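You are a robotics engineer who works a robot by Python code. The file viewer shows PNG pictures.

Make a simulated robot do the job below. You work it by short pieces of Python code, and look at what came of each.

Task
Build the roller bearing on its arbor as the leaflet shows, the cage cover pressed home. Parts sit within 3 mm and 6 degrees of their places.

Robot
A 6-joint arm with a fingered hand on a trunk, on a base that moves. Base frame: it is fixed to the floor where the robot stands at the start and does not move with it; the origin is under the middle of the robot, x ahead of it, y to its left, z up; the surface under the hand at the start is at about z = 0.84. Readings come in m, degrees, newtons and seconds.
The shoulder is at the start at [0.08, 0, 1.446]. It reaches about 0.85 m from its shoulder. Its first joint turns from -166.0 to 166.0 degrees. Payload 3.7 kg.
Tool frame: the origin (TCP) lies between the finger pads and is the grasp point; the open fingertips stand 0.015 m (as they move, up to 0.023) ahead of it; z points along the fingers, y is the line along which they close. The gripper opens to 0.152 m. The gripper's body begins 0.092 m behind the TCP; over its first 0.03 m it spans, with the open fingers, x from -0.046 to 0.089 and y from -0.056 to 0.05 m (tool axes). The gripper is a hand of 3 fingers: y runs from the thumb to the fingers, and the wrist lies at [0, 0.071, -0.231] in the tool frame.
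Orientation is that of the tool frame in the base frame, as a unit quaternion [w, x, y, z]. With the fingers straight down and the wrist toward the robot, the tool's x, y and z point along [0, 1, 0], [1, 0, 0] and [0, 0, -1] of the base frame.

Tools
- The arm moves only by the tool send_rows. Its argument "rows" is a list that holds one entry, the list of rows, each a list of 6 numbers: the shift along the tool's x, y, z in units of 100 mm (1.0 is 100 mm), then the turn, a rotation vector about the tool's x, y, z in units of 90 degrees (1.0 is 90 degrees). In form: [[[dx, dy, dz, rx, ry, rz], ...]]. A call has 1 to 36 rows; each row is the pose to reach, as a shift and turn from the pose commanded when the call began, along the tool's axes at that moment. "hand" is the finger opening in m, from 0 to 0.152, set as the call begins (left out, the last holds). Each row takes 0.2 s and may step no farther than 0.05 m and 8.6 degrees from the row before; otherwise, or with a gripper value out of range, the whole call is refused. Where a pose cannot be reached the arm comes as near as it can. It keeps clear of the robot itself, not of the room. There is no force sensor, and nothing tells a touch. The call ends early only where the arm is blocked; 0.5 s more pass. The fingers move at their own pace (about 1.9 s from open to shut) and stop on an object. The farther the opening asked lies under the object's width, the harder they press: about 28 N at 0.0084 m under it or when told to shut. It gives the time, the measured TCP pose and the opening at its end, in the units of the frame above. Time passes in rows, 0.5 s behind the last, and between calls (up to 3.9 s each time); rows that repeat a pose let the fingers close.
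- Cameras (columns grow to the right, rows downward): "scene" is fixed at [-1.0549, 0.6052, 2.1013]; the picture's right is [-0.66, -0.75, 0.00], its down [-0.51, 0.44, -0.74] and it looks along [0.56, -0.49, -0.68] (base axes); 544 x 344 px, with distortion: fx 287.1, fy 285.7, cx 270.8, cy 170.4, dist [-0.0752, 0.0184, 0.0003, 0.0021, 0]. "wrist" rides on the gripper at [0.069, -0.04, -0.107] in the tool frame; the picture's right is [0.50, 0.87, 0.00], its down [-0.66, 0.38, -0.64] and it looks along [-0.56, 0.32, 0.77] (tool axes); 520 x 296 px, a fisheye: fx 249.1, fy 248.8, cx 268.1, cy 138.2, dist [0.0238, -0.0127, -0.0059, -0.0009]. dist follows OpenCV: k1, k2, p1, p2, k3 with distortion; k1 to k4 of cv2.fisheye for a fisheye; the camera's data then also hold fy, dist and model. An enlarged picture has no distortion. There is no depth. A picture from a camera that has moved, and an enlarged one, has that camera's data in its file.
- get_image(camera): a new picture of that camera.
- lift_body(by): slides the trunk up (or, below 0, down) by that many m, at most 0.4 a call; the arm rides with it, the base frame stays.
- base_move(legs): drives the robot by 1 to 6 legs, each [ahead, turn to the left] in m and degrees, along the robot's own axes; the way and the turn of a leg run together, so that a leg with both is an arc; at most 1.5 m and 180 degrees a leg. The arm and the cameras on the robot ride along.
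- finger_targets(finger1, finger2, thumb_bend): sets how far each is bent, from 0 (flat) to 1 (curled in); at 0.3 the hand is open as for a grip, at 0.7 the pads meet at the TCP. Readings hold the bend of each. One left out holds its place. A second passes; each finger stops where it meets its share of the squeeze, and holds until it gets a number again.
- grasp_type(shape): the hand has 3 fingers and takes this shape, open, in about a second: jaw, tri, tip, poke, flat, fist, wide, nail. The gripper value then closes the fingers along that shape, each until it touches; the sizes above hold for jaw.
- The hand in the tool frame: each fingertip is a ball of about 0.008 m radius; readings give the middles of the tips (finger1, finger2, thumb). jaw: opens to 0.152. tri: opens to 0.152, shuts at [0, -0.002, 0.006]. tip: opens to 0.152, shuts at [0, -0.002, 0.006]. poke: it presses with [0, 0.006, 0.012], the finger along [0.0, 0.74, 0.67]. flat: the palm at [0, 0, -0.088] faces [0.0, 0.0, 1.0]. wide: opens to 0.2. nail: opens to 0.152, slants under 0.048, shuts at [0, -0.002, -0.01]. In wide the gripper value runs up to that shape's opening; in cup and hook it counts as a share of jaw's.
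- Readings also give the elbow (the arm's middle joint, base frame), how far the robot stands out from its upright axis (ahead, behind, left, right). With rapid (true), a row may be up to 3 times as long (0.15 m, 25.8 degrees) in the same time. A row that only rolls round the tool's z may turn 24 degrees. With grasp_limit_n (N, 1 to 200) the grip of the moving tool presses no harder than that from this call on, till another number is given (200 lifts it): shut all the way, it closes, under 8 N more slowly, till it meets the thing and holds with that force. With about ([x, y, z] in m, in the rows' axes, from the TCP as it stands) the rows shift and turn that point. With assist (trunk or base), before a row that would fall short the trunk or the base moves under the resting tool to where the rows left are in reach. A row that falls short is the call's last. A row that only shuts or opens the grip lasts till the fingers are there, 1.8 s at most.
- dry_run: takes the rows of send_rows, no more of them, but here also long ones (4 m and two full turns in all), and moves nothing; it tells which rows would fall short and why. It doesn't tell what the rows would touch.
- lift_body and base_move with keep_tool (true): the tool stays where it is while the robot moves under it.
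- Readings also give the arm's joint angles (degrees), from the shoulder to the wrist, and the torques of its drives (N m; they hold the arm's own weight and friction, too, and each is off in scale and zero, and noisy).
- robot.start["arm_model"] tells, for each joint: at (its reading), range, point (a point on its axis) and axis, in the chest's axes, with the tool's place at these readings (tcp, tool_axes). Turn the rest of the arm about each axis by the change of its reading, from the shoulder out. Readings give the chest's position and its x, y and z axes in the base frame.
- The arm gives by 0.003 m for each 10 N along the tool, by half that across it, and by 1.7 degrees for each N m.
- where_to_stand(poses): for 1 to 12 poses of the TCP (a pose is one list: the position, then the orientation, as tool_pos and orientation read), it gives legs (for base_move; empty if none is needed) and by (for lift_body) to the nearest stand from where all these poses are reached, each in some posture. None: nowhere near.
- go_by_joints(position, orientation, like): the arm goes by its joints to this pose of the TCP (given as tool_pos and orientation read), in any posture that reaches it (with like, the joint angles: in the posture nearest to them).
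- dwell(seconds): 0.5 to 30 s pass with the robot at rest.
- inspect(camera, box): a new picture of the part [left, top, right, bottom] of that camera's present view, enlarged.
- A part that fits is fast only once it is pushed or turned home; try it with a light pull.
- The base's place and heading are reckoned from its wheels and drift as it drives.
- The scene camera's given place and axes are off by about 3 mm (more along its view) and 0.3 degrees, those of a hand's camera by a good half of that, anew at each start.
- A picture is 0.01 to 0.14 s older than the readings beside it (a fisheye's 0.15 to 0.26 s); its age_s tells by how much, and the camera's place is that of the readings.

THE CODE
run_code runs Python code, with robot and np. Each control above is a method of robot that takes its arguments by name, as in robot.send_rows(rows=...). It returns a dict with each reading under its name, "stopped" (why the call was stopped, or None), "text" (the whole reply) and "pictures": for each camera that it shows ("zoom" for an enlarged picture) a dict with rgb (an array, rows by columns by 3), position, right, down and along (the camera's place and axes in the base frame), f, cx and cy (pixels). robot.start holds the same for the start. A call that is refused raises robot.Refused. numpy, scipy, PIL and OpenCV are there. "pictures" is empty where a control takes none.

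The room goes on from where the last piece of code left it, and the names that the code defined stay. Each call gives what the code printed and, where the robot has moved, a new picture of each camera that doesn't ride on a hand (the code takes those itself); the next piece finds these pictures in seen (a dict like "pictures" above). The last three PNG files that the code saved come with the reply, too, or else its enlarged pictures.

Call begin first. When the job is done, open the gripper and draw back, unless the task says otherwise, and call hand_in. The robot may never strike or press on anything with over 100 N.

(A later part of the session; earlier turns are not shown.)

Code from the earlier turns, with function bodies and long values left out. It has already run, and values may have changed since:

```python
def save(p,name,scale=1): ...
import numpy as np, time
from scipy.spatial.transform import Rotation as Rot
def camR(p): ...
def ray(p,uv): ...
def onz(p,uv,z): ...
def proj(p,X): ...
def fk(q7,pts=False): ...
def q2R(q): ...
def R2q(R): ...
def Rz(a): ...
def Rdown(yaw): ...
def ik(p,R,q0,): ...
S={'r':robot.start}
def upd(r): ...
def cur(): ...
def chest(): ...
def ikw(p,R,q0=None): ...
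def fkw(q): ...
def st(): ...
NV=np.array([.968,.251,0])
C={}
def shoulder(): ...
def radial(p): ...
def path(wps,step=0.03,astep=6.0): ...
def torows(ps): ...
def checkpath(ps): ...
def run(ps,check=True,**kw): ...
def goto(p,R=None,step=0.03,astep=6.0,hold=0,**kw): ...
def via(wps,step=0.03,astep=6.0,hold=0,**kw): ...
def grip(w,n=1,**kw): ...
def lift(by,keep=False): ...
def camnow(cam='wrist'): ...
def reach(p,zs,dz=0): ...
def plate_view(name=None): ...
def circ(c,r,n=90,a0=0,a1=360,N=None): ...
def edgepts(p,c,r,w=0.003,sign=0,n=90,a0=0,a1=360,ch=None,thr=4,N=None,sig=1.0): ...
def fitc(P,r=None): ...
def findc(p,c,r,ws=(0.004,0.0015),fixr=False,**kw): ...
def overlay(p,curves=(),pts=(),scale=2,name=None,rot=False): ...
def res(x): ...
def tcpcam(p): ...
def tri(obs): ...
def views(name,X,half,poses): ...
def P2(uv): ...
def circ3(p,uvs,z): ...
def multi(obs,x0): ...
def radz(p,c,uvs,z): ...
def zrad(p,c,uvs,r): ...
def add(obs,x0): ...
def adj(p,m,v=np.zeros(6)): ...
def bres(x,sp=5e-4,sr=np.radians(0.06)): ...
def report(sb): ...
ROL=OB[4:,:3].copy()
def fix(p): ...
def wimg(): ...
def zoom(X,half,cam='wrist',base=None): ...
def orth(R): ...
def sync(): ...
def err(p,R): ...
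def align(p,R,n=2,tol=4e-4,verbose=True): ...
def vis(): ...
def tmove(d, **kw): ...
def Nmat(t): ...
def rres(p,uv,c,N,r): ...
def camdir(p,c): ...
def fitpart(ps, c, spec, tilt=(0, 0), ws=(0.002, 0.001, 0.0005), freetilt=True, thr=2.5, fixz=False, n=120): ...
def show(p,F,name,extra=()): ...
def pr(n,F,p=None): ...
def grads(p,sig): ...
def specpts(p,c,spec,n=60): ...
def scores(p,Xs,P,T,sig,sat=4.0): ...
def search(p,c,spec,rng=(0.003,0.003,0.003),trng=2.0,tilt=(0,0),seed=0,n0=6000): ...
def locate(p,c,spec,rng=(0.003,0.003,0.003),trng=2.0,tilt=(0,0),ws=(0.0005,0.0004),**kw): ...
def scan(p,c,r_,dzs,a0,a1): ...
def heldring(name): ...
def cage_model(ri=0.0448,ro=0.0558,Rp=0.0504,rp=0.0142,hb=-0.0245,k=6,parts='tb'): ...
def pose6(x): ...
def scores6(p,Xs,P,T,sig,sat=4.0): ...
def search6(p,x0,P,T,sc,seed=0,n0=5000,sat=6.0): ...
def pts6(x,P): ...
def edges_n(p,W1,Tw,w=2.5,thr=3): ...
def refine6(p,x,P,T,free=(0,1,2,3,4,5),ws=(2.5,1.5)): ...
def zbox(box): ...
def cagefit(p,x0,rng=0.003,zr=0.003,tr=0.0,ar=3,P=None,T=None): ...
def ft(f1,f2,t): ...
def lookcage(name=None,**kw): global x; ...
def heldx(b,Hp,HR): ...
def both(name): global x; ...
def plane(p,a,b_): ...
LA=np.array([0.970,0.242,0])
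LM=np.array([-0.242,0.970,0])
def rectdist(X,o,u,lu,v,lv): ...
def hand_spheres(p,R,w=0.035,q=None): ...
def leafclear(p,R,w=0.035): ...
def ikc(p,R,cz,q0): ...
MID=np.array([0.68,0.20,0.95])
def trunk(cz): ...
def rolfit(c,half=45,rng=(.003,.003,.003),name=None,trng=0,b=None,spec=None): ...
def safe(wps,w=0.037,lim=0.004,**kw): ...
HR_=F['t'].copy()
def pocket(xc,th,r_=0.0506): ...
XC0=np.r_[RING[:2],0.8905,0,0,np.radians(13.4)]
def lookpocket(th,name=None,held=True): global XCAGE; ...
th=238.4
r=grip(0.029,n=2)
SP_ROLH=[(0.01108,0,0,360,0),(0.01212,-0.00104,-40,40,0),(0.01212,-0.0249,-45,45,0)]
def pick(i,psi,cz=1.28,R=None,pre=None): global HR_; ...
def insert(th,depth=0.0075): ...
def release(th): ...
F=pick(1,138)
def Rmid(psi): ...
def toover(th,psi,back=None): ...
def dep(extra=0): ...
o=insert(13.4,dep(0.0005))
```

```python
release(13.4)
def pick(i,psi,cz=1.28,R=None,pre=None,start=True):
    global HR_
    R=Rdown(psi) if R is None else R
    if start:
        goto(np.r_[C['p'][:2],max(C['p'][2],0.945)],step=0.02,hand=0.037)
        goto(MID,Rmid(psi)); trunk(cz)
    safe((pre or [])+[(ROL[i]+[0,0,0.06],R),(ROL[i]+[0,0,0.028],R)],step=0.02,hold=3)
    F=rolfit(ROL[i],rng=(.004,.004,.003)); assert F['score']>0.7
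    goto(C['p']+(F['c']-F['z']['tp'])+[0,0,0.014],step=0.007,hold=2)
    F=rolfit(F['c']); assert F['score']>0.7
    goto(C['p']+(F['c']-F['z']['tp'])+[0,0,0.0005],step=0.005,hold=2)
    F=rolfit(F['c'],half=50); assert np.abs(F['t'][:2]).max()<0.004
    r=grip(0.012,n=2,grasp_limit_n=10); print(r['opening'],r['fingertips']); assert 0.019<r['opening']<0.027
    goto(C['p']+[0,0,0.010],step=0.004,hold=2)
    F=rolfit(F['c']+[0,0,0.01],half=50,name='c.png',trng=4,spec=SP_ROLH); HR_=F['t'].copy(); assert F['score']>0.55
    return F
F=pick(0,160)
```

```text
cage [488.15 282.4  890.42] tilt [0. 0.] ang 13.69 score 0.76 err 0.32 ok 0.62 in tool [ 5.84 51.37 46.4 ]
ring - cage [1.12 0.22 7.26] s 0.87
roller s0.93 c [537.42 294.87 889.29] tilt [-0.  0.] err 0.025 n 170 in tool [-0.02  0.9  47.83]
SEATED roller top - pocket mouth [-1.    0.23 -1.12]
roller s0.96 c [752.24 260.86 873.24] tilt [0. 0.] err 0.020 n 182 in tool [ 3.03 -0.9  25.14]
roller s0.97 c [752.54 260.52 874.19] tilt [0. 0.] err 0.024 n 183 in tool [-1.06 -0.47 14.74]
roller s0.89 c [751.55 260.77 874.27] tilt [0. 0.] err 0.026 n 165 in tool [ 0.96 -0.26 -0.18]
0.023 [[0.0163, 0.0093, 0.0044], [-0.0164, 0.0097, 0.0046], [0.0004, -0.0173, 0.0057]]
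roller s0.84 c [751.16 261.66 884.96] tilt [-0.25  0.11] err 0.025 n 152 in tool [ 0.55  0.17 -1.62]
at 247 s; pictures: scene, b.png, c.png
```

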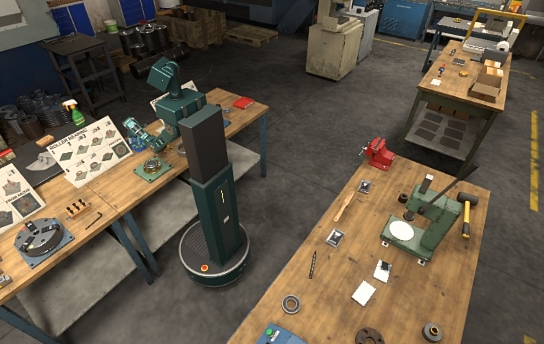

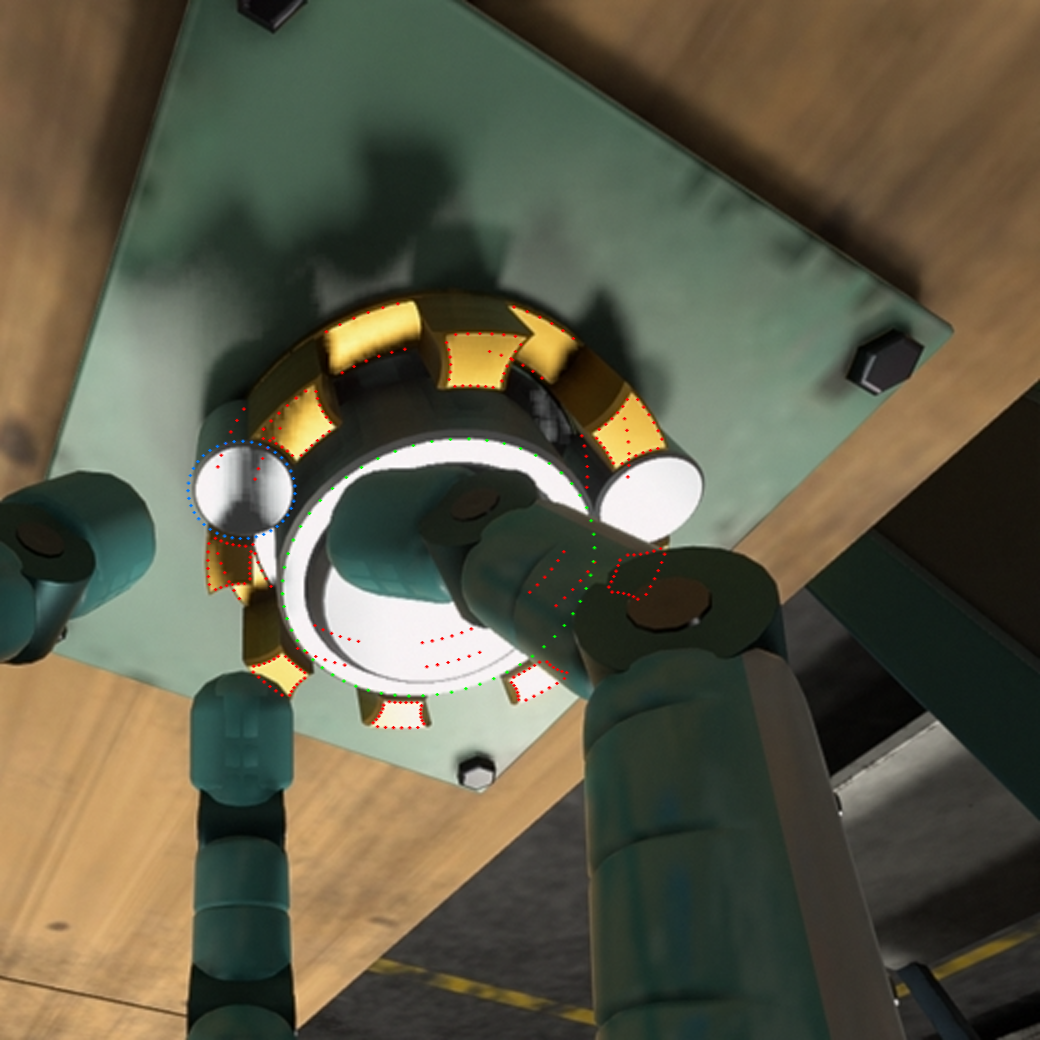

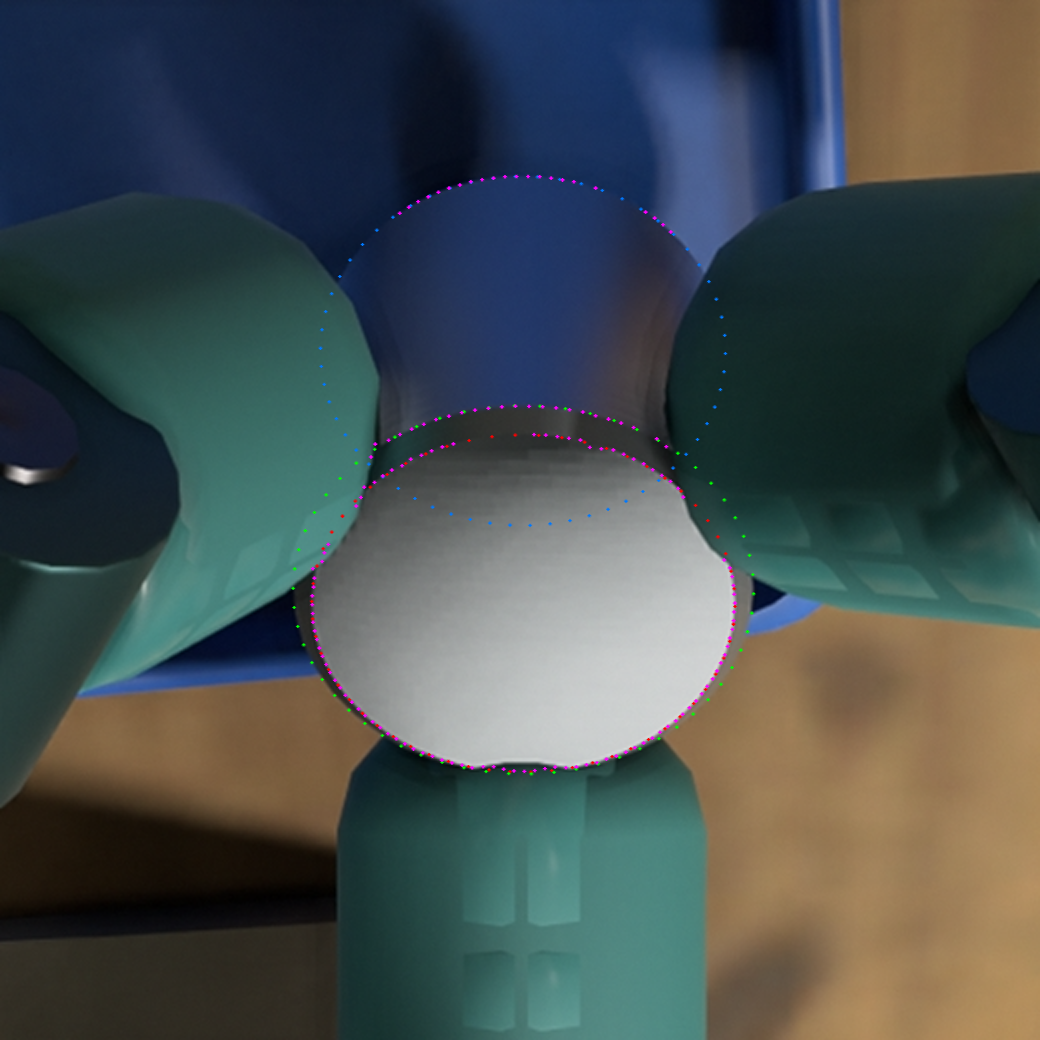

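```python
toover(148.4,198); o=insert(148.4,dep(0.0015))
```

```text
roller s0.84 c [445.94 308.13 931.37] tilt [-0.35 -0.09] err 0.021 n 149 in tool [ 0.37  0.36 -1.5 ]
cage [489.62 280.94 889.99] tilt [0. 0.] ang 13.78 score 0.77 err 0.27 ok 0.70 in tool [ 39.69 -32.97  39.74]
ring - cage [0.46 0.52 6.54] s 0.91
roller bottom - pocket mouth [-0.36  0.8  15.18]
roller s0.82 c [447.61 307.33 923.66] tilt [-0.09  0.35] err 0.018 n 150 in tool [ 0.43  0.33 -1.57]
cage [490.12 280.92 889.89] tilt [0. 0.] ang 13.68 score 0.69 err 0.27 ok 0.62 in tool [ 38.59 -32.2   32.05]
ring - cage [0.47 0.49 6.55] s 0.93
roller bottom - pocket mouth [0.56 0.07 7.57]
roller s0.79 c [447.1  308.5  918.84] tilt [0.   0.15] err 0.021 n 137 in tool [ 0.42  0.37 -1.59]
cage [490.24 282.61 889.54] tilt [0. 0.] ang 13.68 score 0.65 err 0.25 ok 0.60 in tool [ 38.27 -32.89  27.6 ]
ring - cage [0.48 0.55 6.38] s 0.91
roller bottom - pocket mouth [ 0.01 -0.42  3.11]
roller s0.69 c [446.11 307.35 911.38] tilt [0.44 0.38] err 0.019 n 118 in tool [ 0.29  0.43 -1.61]
cage [489.12 281.54 889.85] tilt [0. 0.] ang 13.71 score 0.60 err 0.22 ok 0.49 in tool [ 38.08 -32.65  19.79]
ring - cage [0.45 0.46 6.6 ] s 0.87
roller bottom - pocket mouth [ 0.06 -0.26 -4.66]
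roller s0.68 c [447.01 309.02 911.47] tilt [-0.2  0.7] err 0.016 n 114 in tool [ 0.31  0.48 -1.55]
cage [489.78 282.63 890.48] tilt [0. 0.] ang 13.76 score 0.59 err 0.26 ok 0.51 in tool [ 38.56 -32.17  19.35]
ring - cage [0.46 0.47 6.53] s 0.88
roller bottom - pocket mouth [ 0.17  0.05 -5.21]
in: 5.2 mm
at 262 s; pictures: scene, a.png
```

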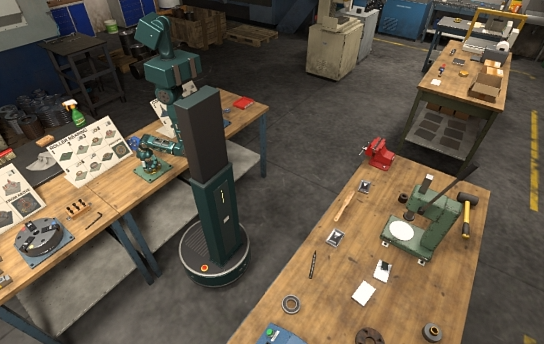

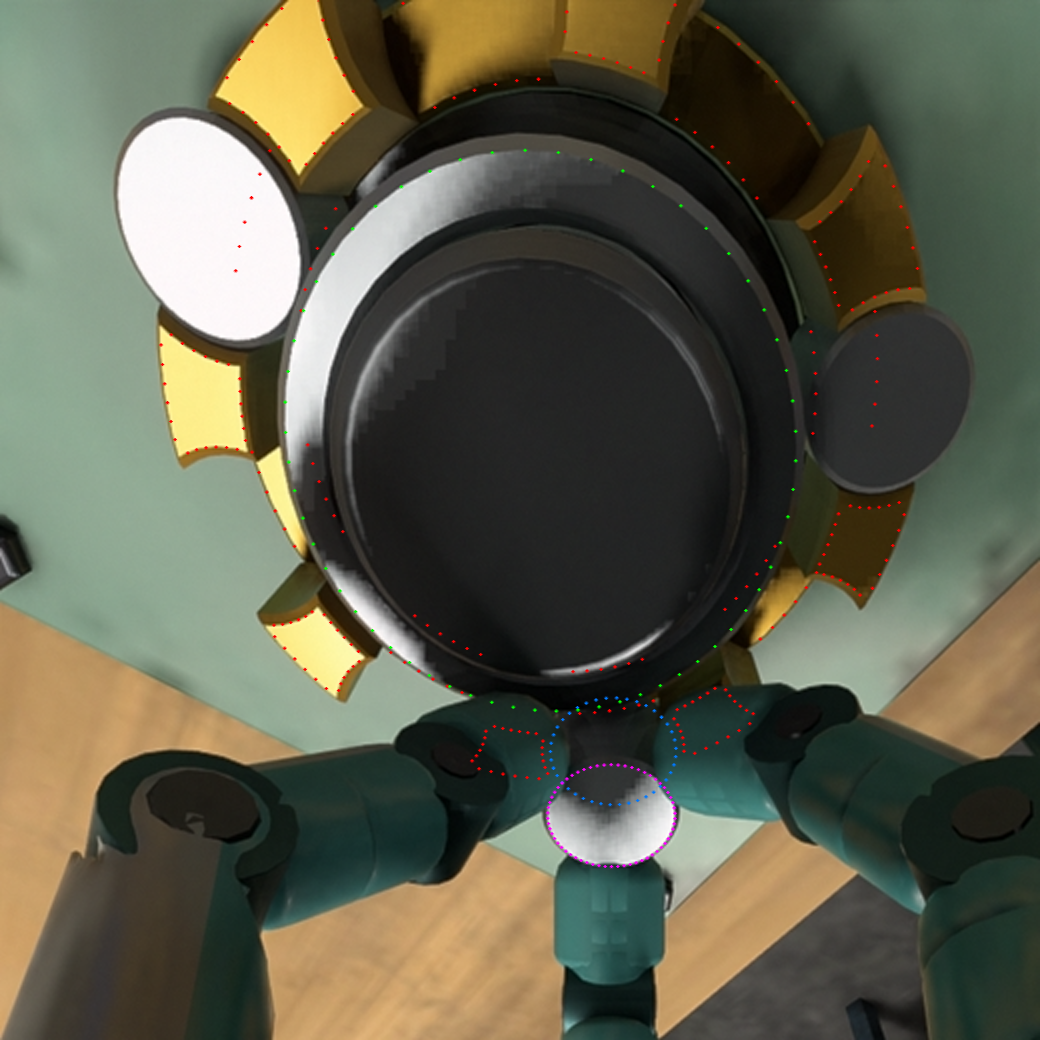

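```python
goto(C['p']+[0,0,-0.0015],step=0.002,hold=2); release(148.4)
for i,psis in [(3,(205,215,225,235,245)),(5,(195,205,215)),(4,(205,215,225,235))]:
    for psi in psis:
        o=[ikc(ROL[i]+[0,0,dz],Rdown(psi),1.17,[0,50,0,50,20,-80,150]) for dz in (0,0.06)]
        print('R%d'%i,psi,np.round(radial(ROL[i]),3),np.round(leafclear(ROL[i],Rdown(psi),0.034),4),np.round(leafclear(ROL[i]+[0,0,.04],Rdown(psi),0.034),4),[(q.round().astype(int).tolist() if e<1e-3 else None,round(ez,3)) for q,e,ez in o])
# joint path of the flip
pf=np.array([0.52,0.22,1.06])
qa,e1=ikw(pf,Rdown(170)); qb,e2=ikw(pf,Rdown(214),[0,20,0,100,22,-90,151]); print(qa,qb,e1,e2)
for s in np.linspace(0,1,13):
    p,R,P=fkw(qa+(qb-qa)*s); X,r_=hand_spheres(p,R)
    print(p.round(3),'min z %.3f'%(X[:,2]-r_).min(),'ahead of base %.3f'%((X-[0.1237,0.1317,0])@NV-r_).min(),np.round(leafclear(p,R),3))
```

```text
cage [489.71 281.97 890.58] tilt [0. 0.] ang 13.62 score 0.78 err 0.26 ok 0.70 in tool [ 38.73 -32.31  47.25]
ring - cage [0.47 0.49 6.61] s 0.91
roller s0.89 c [446.31 308.2  889.81] tilt [0. 0.] err 0.022 n 167 in tool [ 0.48  1.   48.13]
SEATED roller top - pocket mouth [-0.21 -0.12 -0.76]
R3 205 [11.867  0.615] [ 0.0088 23.      0.1672] [ 0.0188 20.      0.1639] [([5, 56, 0, 64, 10, -80, 167], np.float64(1.006)), ([5, 61, 0, 66, 9, -88, 168], np.float64(1.036))]
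R3 215 [11.867  0.615] [ 0.0163 22.      0.1549] [ 0.0252 19.      0.1618] [([6, 56, 0, 62, 17, -82, 157], np.float64(1.011)), ([6, 62, 0, 64, 16, -89, 159], np.float64(1.04))]
R3 225 [11.867  0.615] [ 0.0174 47.      0.1429] [ 0.0206 44.      0.1497] [([7, 58, 0, 59, 23, -83, 147], np.float64(1.018)), ([7, 63, 0, 61, 23, -90, 150], np.float64(1.047))]
R3 235 [11.867  0.615] [ 0.0132 47.      0.1315] [ 0.0125 44.      0.1381] [([8, 60, 0, 54, 29, -86, 137], np.float64(1.029)), ([8, 65, 0, 56, 29, -92, 141], np.float64(1.057))]
R3 245 [11.867  0.615] [ 0.0103 47.      0.1211] [ 0.0053 44.      0.1272] [([9, 62, 0, 49, 33, -88, 127], np.float64(1.043)), ([9, 67, 0, 51, 33, -94, 131], np.float64(1.071))]
R5 195 [9.336 0.666] [ 0.0314 25.      0.1393] [ 0.0233 25.      0.1431] [(None, np.float64(1.087)), (None, np.float64(1.111))]
R5 205 [9.336 0.666] [ 0.0329 25.      0.127 ] [ 0.029  25.      0.1309] [([7, 71, 0, 29, 13, -62, 160], np.float64(1.093)), ([7, 75, 0, 33, 12, -70, 162], np.float64(1.115))]
R5 215 [9.336 0.666] [ 0.038  25.      0.1148] [ 0.0372 25.      0.1188] [([8, 76, 0, 18, 21, -59, 146], np.float64(1.122)), ([8, 78, 0, 27, 19, -69, 150], np.float64(1.132))]
R4 205 [12.718  0.654] [-0.004  27.      0.1674] [-0.0053 24.      0.1713] [([4, 65, 0, 42, 9, -69, 166], np.float64(1.059)), ([4, 70, 0, 45, 9, -76, 167], np.float64(1.086))]
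R4 215 [12.718  0.654] [-0.0025 25.      0.1552] [ 0.0034 23.      0.1591] [([5, 67, 0, 39, 17, -69, 154], np.float64(1.067)), ([5, 71, 0, 42, 16, -76, 157], np.float64(1.093))]
R4 225 [12.718  0.654] [ 0.0034 48.      0.1435] [ 0.0077 48.      0.1473] [([6, 69, 0, 33, 24, -70, 142], np.float64(1.083)), ([6, 74, 0, 37, 23, -77, 146], np.float64(1.107))]
R4 235 [12.718  0.654] [ 0.0034 48.      0.1328] [ 0.0056 47.      0.1363] [([7, 76, 0, 17, 31, -67, 128], np.float64(1.124)), ([7, 78, 0, 27, 29, -76, 133], np.float64(1.133))]
[  -2.6599    2.66      0.      132.0433  -17.4724  -97.7034 -160.6213] [  8.9579   2.6949   0.     131.9999  17.7594 -97.7997 160.2779] 5.596776664994156e-12 1.6493798882423596e-11
[0.52 0.22 1.06] min z 1.042 ahead of base 0.281 [ 0.281 36.     0.288]
[0.533 0.266 1.067] min z 1.044 ahead of base 0.281 [ 0.265 36.     0.295]
[0.558 0.299 1.087] min z 1.062 ahead of base 0.282 [ 0.252 33.     0.299]
[0.589 0.315 1.115] min z 1.086 ahead of base 0.282 [ 0.238 32.     0.3  ]
[0.62  0.31  1.142] min z 1.100 ahead of base 0.282 [ 0.228 32.     0.298]
[0.646 0.286 1.162] min z 1.105 ahead of base 0.281 [ 0.223 32.     0.292]
[0.661 0.25  1.17 ] min z 1.107 ahead of base 0.281 [ 0.226 32.     0.257]
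[0.662 0.211 1.162] min z 1.105 ahead of base 0.281 [ 0.237 32.     0.232]
[0.648 0.179 1.142] min z 1.100 ahead of base 0.281 [ 0.25  36.     0.225]
[0.621 0.161 1.115] min z 1.086 ahead of base 0.280 [ 0.259 36.     0.226]
[0.587 0.163 1.087] min z 1.062 ahead of base 0.280 [ 0.265 36.     0.239]
[0.551 0.184 1.067] min z 1.044 ahead of base 0.279 [ 0.27  39.     0.268]
[0.52 0.22 1.06] min z 1.042 ahead of base 0.279 [ 0.274 41.     0.284]
at 267 s; pictures: scene, b.png
```

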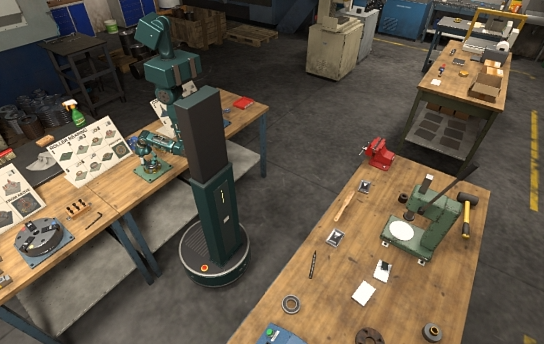

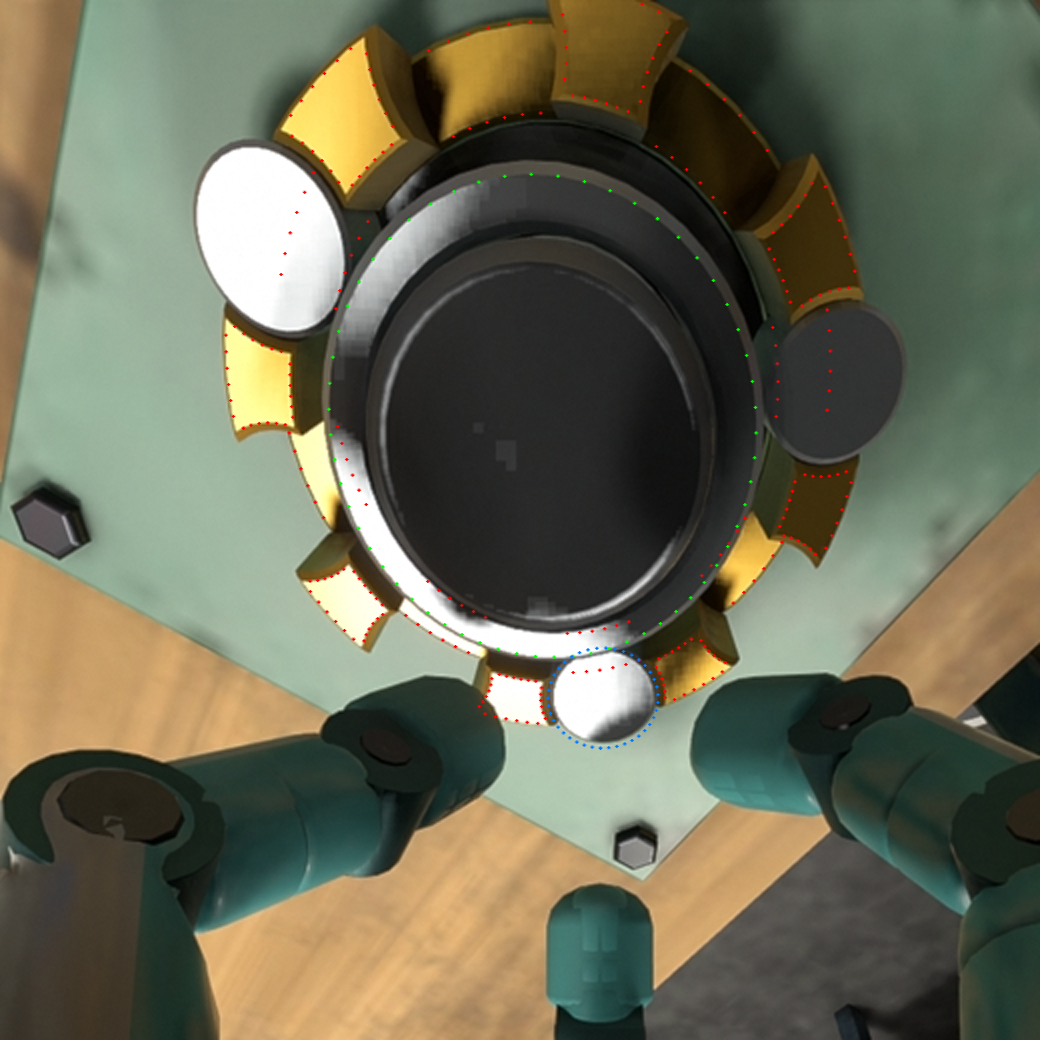

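```python
via([(C['p']+[0,0,0.03],None),(pf,Rdown(170))])
r=upd(robot.go_by_joints(position=pf.tolist(),orientation=R2q(Rdown(214)),like=qb.tolist())); st(); sync()
def Rt(psi,ta,tm):
    # hand body leaned by ta degrees toward the robot and tm degrees away from the leaflet
    lean=-LA*ta-LM*tm; ax=np.cross([0,0,1],lean)
    return Rot.from_rotvec(np.radians(ax)).as_matrix()@Rdown(psi)
def rollclear(p,R,others,w):
    X,r_=hand_spheres(p,R,w); m=1
    for c in others:
        dr=np.maximum(np.linalg.norm(X[:,:2]-c[:2],axis=1)-0.0121,0); dz=np.maximum(X[:,2]-c[2],0)
        m=min(m,(np.hypot(dr,dz)-r_+0.0005).min())
    return m
def tcpfor(c,R,depth=0.0065):
    # the tips' centre lies on the roller's axis, deep enough for the highest tip
    rise=max((R@np.array([np.cos(a),np.sin(a),0]))[2] for a in np.radians([30,150,270]))*0.018
    return c-[0,0,depth+rise*0.7]-R@np.array([0,0,0.006])
def wristr(p,R):
    w=p+R@np.array([0,0.071,-0.231]); return np.linalg.norm((w-shoulder())[:2])
def options(i,rest,w=0.033):
    out=[]
    for psi in range(196,290,4):
        for ta in range(0,21,2):
            for tm in range(0,15,2):
                R=Rt(psi,ta,tm); p=tcpfor(ROL[i],R)
                if wristr(p,R)>0.598: continue
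                lc=min(leafclear(p,R,w)[0],leafclear(p+[0,0,0.03],R,w)[0]); 
                if lc<0.011: continue
                rc=rollclear(p,R,[ROL[j] for j in rest if j!=i],w)
                out.append((np.hypot(ta,tm),psi,ta,tm,lc,rc))
    return np.array(out)
rest=[3,4,5,6,7]
def best(i,rest):
    O=options(i,rest)
    for lim in (0.003,0.001,-0.002):
        K=O[O[:,5]>lim]
        if len(K): K=K[np.argsort(K[:,0]-K[:,5]*200)]; print('R%d'%i,'lim',lim,K[0].round(4)); return K[0]
for i in rest: best(i,rest)
```

```text
t 275.0 p [0.5204 0.2208 1.0602] yaw -145.8 z-axis [-0.0027 -0.0008 -1.    ] open 0.0371 q [9.0, 2.8, 0.0, 131.8, 17.9, -97.9, 160.2] stopped None
R3 lim 0.003 [ 10.198  248.       2.      10.       0.0124   0.003 ]
R5 lim 0.003 [ 10.     252.      10.       0.       0.0379   0.0058]
R6 lim -0.002 [ 14.     208.      14.       0.       0.0348  -0.0007]
at 275 s; pictures: scene
```

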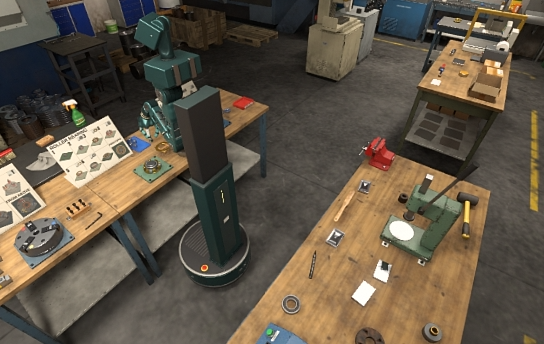

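```python
O=options(5,rest); K=O[O[:,5]>0.001]; print(K[np.argsort(K[:,0]-K[:,5]*200)][:6].round(4))
print('after R5'); [best(i,[3,4,6,7]) for i in (3,4,6)]
print('after R5,R4'); best(3,[3,6,7]); best(6,[6,7]); best(7,[6,7])
print('after R5,R3'); best(4,[4,6,7]); 
print('last'); best(7,[7]); best(4,[4]); best(3,[3])
```

```text
[[  8.     244.       8.       0.       0.0406   0.0015]
 [  8.2462 244.       8.       2.       0.0447   0.002 ]
 [ 10.     252.      10.       0.       0.0379   0.0058]
 [ 10.     248.      10.       0.       0.0391   0.0038]
 [ 10.198  248.      10.       2.       0.0432   0.0043]
 [ 10.7703 248.      10.       4.       0.0473   0.0048]]
after R5
R3 lim 0.003 [ 10.198  248.       2.      10.       0.0124   0.003 ]
R4 lim 0.003 [ 14.5602 220.       4.      14.       0.012    0.003 ]
R6 lim -0.002 [ 14.     208.      14.       0.       0.0348  -0.0007]
after R5,R4
R3 lim 0.003 [  0.     236.       0.       0.       0.0128   0.0413]
R6 lim 0.003 [ 14.     220.      14.       0.       0.0363   0.0048]
after R5,R3
R4 lim 0.003 [  4.4721 236.       2.       4.       0.0127   0.0117]
last
R7 lim 0.003 [ 13.4164 212.      12.       6.       0.0118   1.    ]
R4 lim 0.003 [  4.4721 232.       2.       4.       0.0127   1.    ]
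R3 lim 0.003 [  0.     212.       0.       0.       0.0143   1.    ]
at 275 s; pictures: none, as the robot has not moved
```

```python
STAGE=np.array([0.790,0.226,0.873])
def tiltapproach(i,psi,ta,tm,cz=1.17,w=0.033,start=True):
    R=Rt(psi,ta,tm); p=tcpfor(ROL[i],R)
    if start:
        goto(np.r_[C['p'][:2],max(C['p'][2],0.945)],step=0.02,hand=w)
        goto(MID+[0.04,0,-0.01],Rdown(210)); trunk(cz)
    safe([(p-LM*0.04-LA*0.02+[0,0,0.05],R),(p+[0,0,0.03],R)],w=w,step=0.015,hold=3); st()
    F=rolfit(ROL[i],rng=(.004,.004,.003)); assert F['score']>0.7
    goto(C['p']+(tcpfor(F['c'],R)-F['z']['tp'])+[0,0,0.02],step=0.007,hold=2)
    F=rolfit(F['c']); assert F['score']>0.7
    save(wimg(),'b.png',2)
    return F,R
for P_ in (MID+[0.04,0,-0.01],):
    for cz in (1.17,1.2,1.475): print(ikc(P_,Rdown(210),cz,[0,50,0,50,20,-80,150]))
F,R=tiltapproach(5,248,10,1,cz=1.19)
zs=zoom(ROL[5]+[0,0,0.08],45,cam='scene'); save(zs,'a.png',2)
```

```text
(array([  13.4923,   49.3012,    0.    ,   96.4681,   18.9123, -108.4161,  163.5178]), np.float64(3.596049649152355e-15), np.float64(0.9741061305261126))
(array([  13.4923,   45.6591,    0.    ,   96.1915,   18.5381, -104.7047,  162.2054]), np.float64(3.733329159462722e-15), np.float64(0.986607335399899))
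(array([ 13.4923,  28.7271,   0.    ,  64.1481,  21.1867, -58.3167, 145.8306]), np.float64(2.957773684836113e-11), np.float64(1.1926125001693637))
t 286.5 p [0.858  0.2615 0.8999] yaw -111.8 z-axis [ 0.1619  0.0596 -0.985 ] open 0.0317 q [12.1, 68.5, 0.0, 32.8, 39.8, -75.5, 111.1] stopped None
roller s0.98 c [857.46 260.45 872.73] tilt [0. 0.] err 0.022 n 183 in tool [-4.29  4.36 26.82]
roller s0.97 c [857.44 260.53 873.24] tilt [-0.  0.] err 0.022 n 180 in tool [-2.69  1.94 17.38]
at 287 s; pictures: scene, b.png, a.png
```

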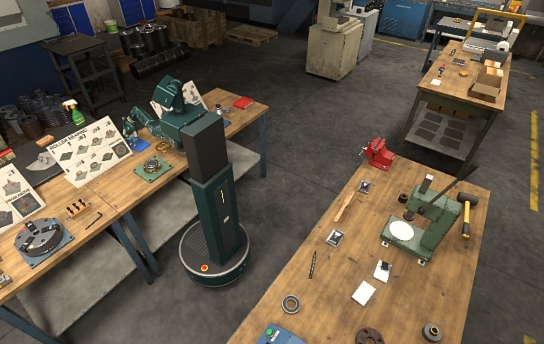

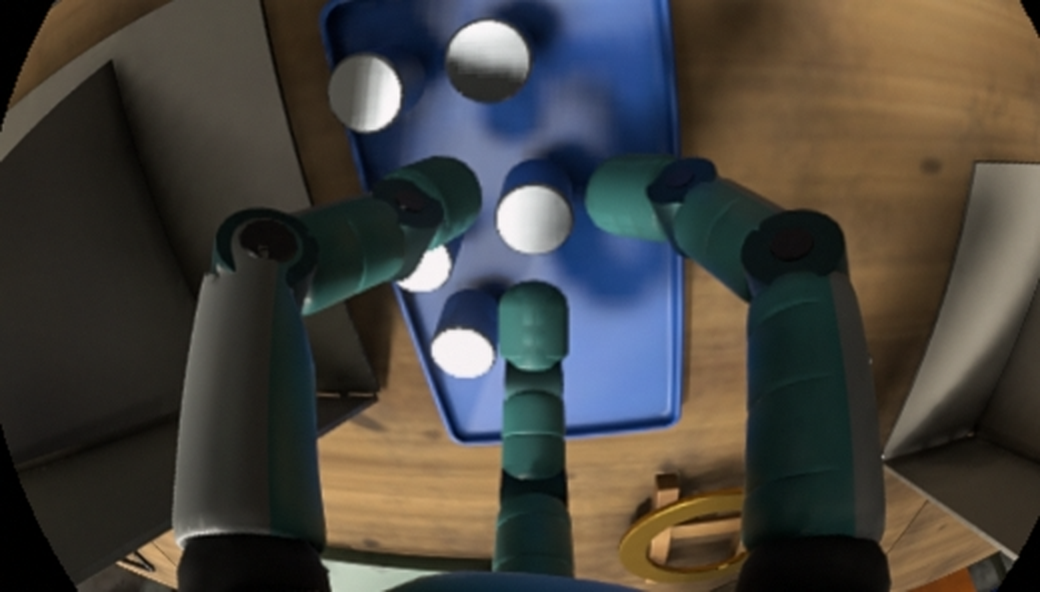

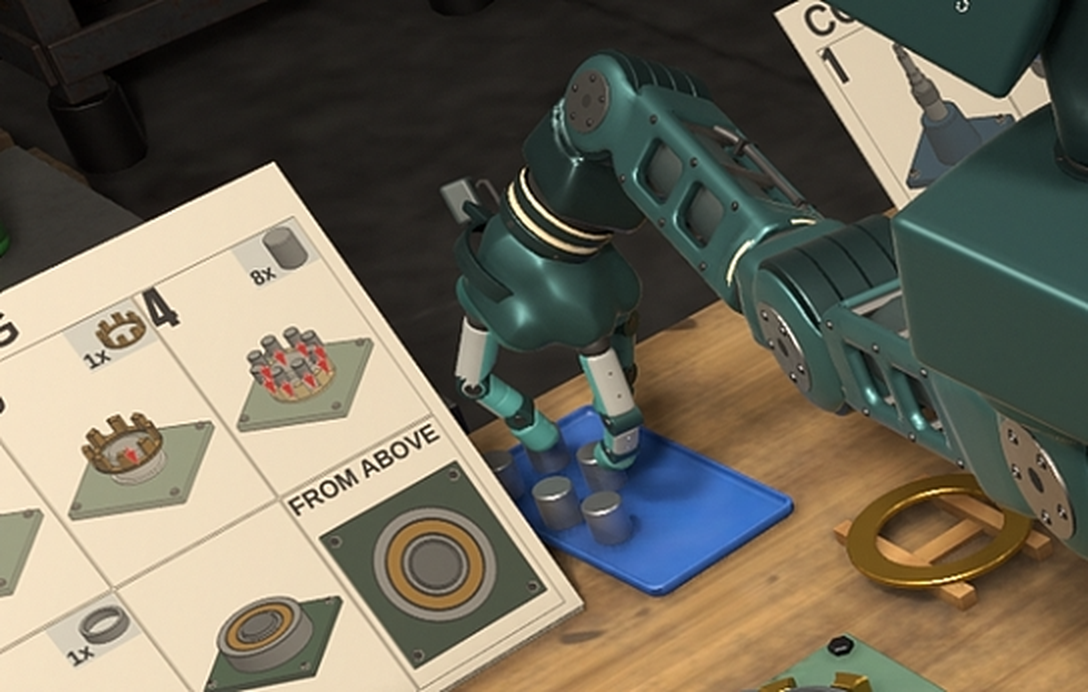

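```python
_hs=hand_spheres
def hand_spheres(p,R,w=0.035,q=None):
    X,r_=_hs(p,R,w); a=np.radians(np.arange(235,335,12)); E=np.c_[0.049*np.cos(a),0.049*np.sin(a),-0.115+0*a]
    return np.vstack([X,E@R.T+p]),np.r_[r_,0.008+0*a]
def tiltgrip(F,R):
    goto(C['p']+(tcpfor(F['c'],R)-F['z']['tp']),step=0.005,hold=2)
    F=rolfit(F['c'],half=50); e=tcpfor(F['c'],R)-F['z']['tp']; print('off',e*1e3); assert np.abs(e[:2]).max()<0.003
    if np.abs(e[:2]).max()>0.0012: goto(C['p']+e*0.8,hold=2)
    r=grip(0.012,n=2,grasp_limit_n=8); print(r['opening'],r['fingertips']); assert 0.019<r['opening']<0.028
    F=rolfit(F['c'],half=50,trng=8,spec=SP_ROLH)
    goto(C['p']+[0,0,0.008],step=0.004,hold=2)
    F=rolfit(F['c']+[0,0,0.008],half=50,name='c.png',trng=8,spec=SP_ROLH); return F
F=tiltgrip(F,R)
```

```text
roller s0.98 c [856.84 260.87 873.71] tilt [-0.  0.] err 0.018 n 183 in tool [ 1.83 -1.65 -0.67]
off [ 1.1902  0.4206 -0.9717]
0.0193 [[0.0157, 0.0092, 0.006], [-0.0144, 0.0086, 0.0058], [-0.0008, -0.0177, 0.0064]]
roller s0.90 c [856.01 259.92 874.16] tilt [ 0.32 -0.73] err 0.017 n 158 in tool [ 1.53 -0.68 -1.54]
roller s0.92 c [857.02 260.2  882.94] tilt [ 0.3  -0.99] err 0.016 n 166 in tool [ 1.55 -0.69 -1.57]
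at 291 s; pictures: scene, c.png
```

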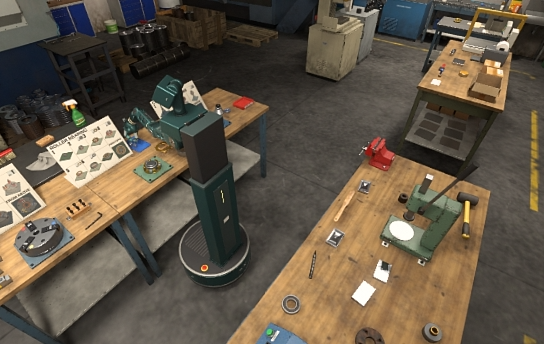

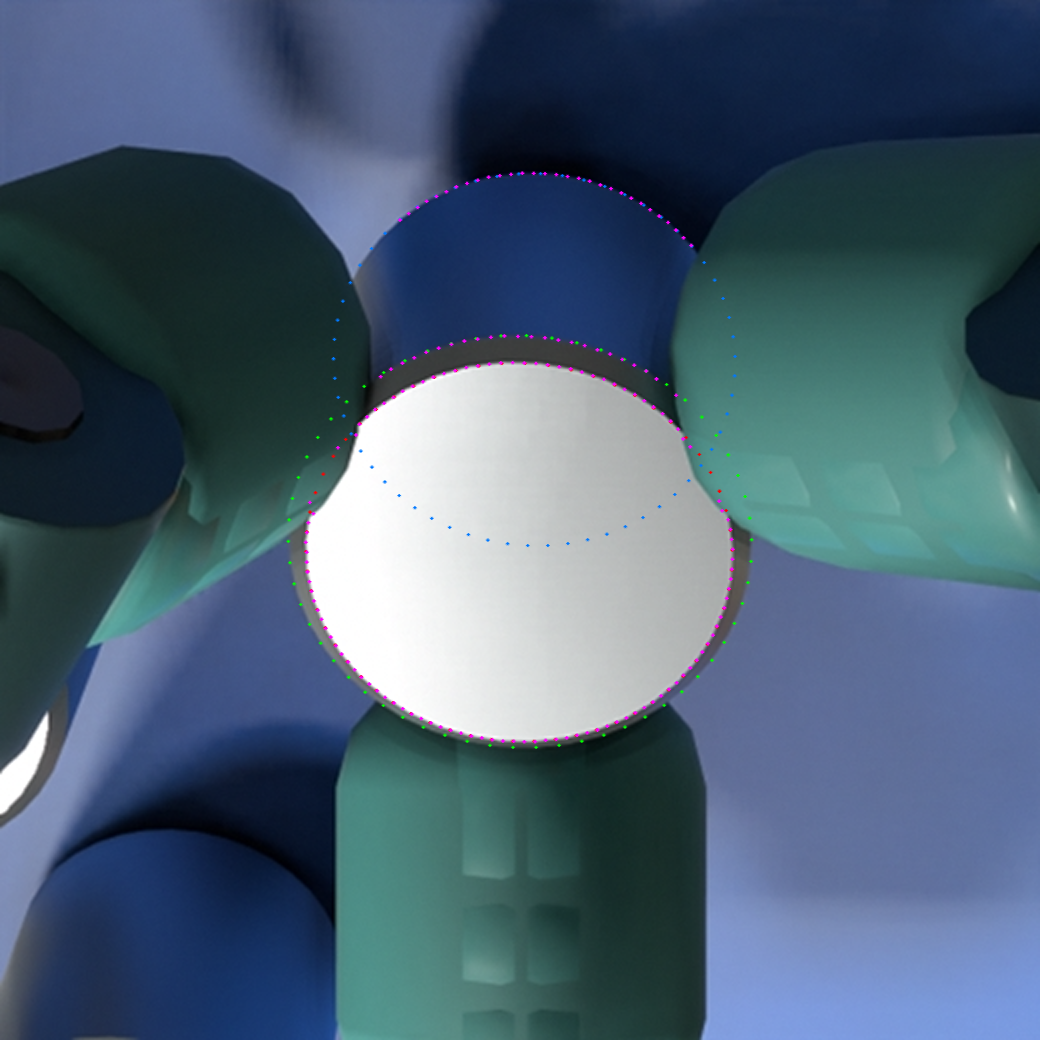

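```python
def restage(i,F,psi2=215):
    Ht=F['t'].copy(); R=C['R'].copy()
    safe([(C['p']-LM*0.004+[0,0,0.025],None),(STAGE-R@Ht+[0,0,0.033],None),(STAGE-R@Ht+[0,0,0.006],None)],w=0.022,step=0.012,hold=3)
    b=wimg(); F=rolfit(b['tp']+b['tR']@Ht,half=50,trng=10,spec=SP_ROLH,b=b); assert F['score']>0.55
    tl=np.degrees(np.linalg.norm(F['tilt'])); assert tl<12
    if tl>2.5:
        Rn=F['N'].T@C['R']; goto(C['p']+C['R']@F['t']-Rn@F['t'],Rn,hold=2)
    goto(C['p']+[0,0,0.8728-F['c'][2]],step=0.002,hold=2)
    grip(0.035,n=2)
    goto(C['p']+[0,0,0.03],step=0.008)
    ROL[i]=np.r_[F['c'][:2],0.873]
    return pick(i,psi2,start=False)
F=restage(5,F)
```

```text
roller s0.89 c [791.21 227.02 879.58] tilt [ 0.25 -0.9 ] err 0.017 n 163 in tool [ 1.52 -0.69 -1.5 ]
roller s0.98 c [790.33 224.76 873.22] tilt [0. 0.] err 0.025 n 183 in tool [ 1.29  1.54 23.77]
roller s0.98 c [790.58 225.76 872.61] tilt [-0.  0.] err 0.024 n 183 in tool [ 0.35  0.53 16.78]
roller s0.98 c [791.29 225.82 873.19] tilt [-0.  0.] err 0.028 n 183 in tool [-0.65 -0.91  0.57]
0.0251 [[0.0147, 0.0087, 0.005], [-0.0159, 0.0091, 0.0048], [0.0005, -0.0191, 0.0049]]
roller s0.80 c [790.18 226.02 887.14] tilt [-0.68  1.42] err 0.022 n 129 in tool [ 0.04 -1.02 -0.61]
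at 307 s; pictures: scene, c.png
```

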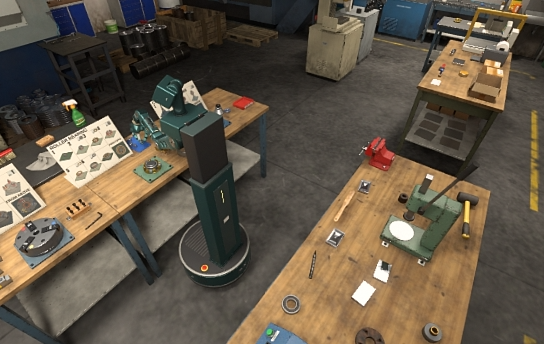

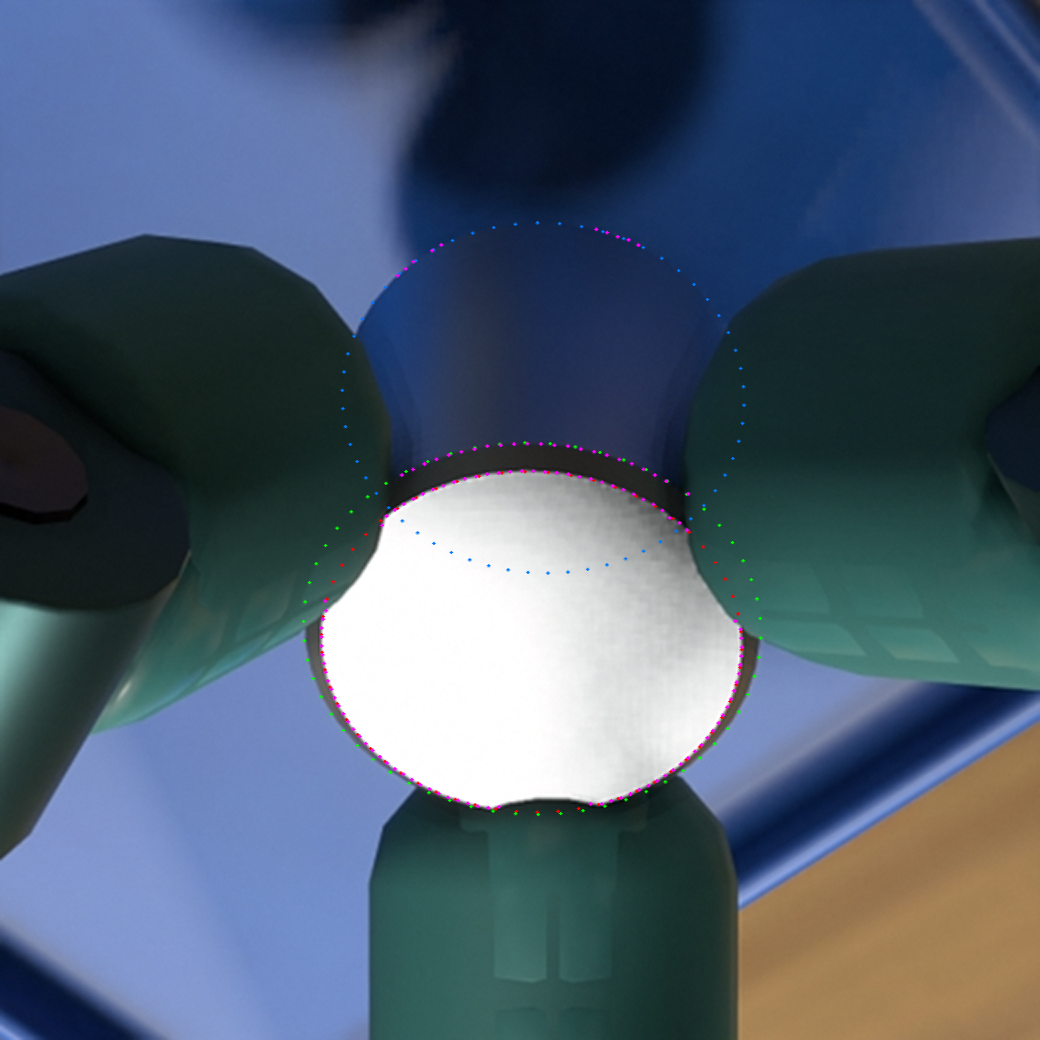

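```python
MID=np.array([0.72,0.20,0.94])
def Rmid(psi): return Rdown(np.clip(psi,150,168) if S['r']['joint angles'][6]<0 else 210)
def level(th):
    o=lookpocket(th); F=o['F']
    if np.degrees(np.linalg.norm(F['tilt']))>0.8:
        Rn=F['N'].T@C['R']; goto(C['p']+C['R']@HR_-Rn@HR_,Rn,hold=2)
toover(58.4,238); st(); level(58.4); o=insert(58.4,dep())
```

```text
t 317.1 p [0.5184 0.326  0.9302] yaw -122.2 z-axis [-0.0019  0.0006 -1.    ] open 0.025 q [-7.0, 0.6, 0.0, 103.8, 23.5, -71.7, 143.2] stopped None
roller s0.80 c [518.09 325.76 930.66] tilt [-0.82  0.63] err 0.027 n 141 in tool [ 0.01 -1.17 -0.78]
cage [489.55 282.18 889.82] tilt [0. 0.] ang 13.50 score 0.58 err 0.47 ok 0.47 in tool [-0.91 50.85 40.14]
ring - cage [0.95 0.59 6.38] s 0.66
roller bottom - pocket mouth [ 1.31 -0.79 14.64]
roller s0.82 c [517.88 326.3  931.96] tilt [-0.07 -0.11] err 0.017 n 139 in tool [-0.01 -1.17 -0.74]
cage [488.44 282.59 890.35] tilt [0. 0.] ang 13.59 score 0.57 err 0.19 ok 0.44 in tool [-1.78 52.18 39.98]
ring - cage [0.98 0.92 6.45] s 0.60
roller bottom - pocket mouth [ 2.46 -0.62 15.42]
roller s0.81 c [516.71 327.87 924.04] tilt [-0.25 -0.  ] err 0.020 n 142 in tool [-0.02 -1.17 -0.73]
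cage [488.53 282.63 889.41] tilt [0. 0.] ang 12.78 score 0.52 err 0.41 ok 0.37 in tool [ 0.11 52.6  33.15]
ring - cage [1.44 0.09 7.41] s 0.63
roller bottom - pocket mouth [0.77 1.6  8.43]
roller s0.80 c [517.08 325.61 922.27] tilt [-0.07  0.01] err 0.019 n 136 in tool [-0.02 -1.16 -0.72]
cage [491.23 281.42 889.89] tilt [0. 0.] ang 13.59 score 0.53 err 0.33 ok 0.39 in tool [ 1.58 50.51 30.85]
ring - cage [1.49 1.2  7.68] s 0.64
roller bottom - pocket mouth [-1.44 -0.57  6.19]
roller s0.81 c [515.78 326.36 919.8 ] tilt [-0.44 -0.09] err 0.021 n 141 in tool [-0.06 -1.18 -0.78]
cage [489.01 281.16 890.61] tilt [0. 0.] ang 13.68 score 0.49 err 0.27 ok 0.41 in tool [ 1.28 51.76 27.6 ]
ring - cage [0.92 0.77 6.65] s 0.63
roller bottom - pocket mouth [-0.07  0.8   2.99]
roller s0.81 c [515.44 325.14 918.33] tilt [-0.55 -0.43] err 0.017 n 139 in tool [-0.05 -1.14 -0.84]
cage [489.03 281.69 889.73] tilt [0. 0.] ang 13.57 score 0.50 err 0.22 ok 0.38 in tool [ 0.63 50.18 26.89]
ring - cage [1.49 1.37 7.7 ] s 0.60
roller bottom - pocket mouth [-0.77 -1.66  2.41]
Traceback (most recent call last):
  File "code74", line 8, in <module>
    toover(58.4,238); st(); level(58.4); o=insert(58.4,dep())
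                                           ~~~~~~^^^^^^^^^^^^
  File "code64", line 33, in insert
    assert np.hypot(*d[:2])<0.0012
           ^^^^^^^^^^^^^^^^^^^^^^^
AssertionError
at 322 s; pictures: scene, 535_zoom.png, 538_zoom.png, 539_zoom.png
```

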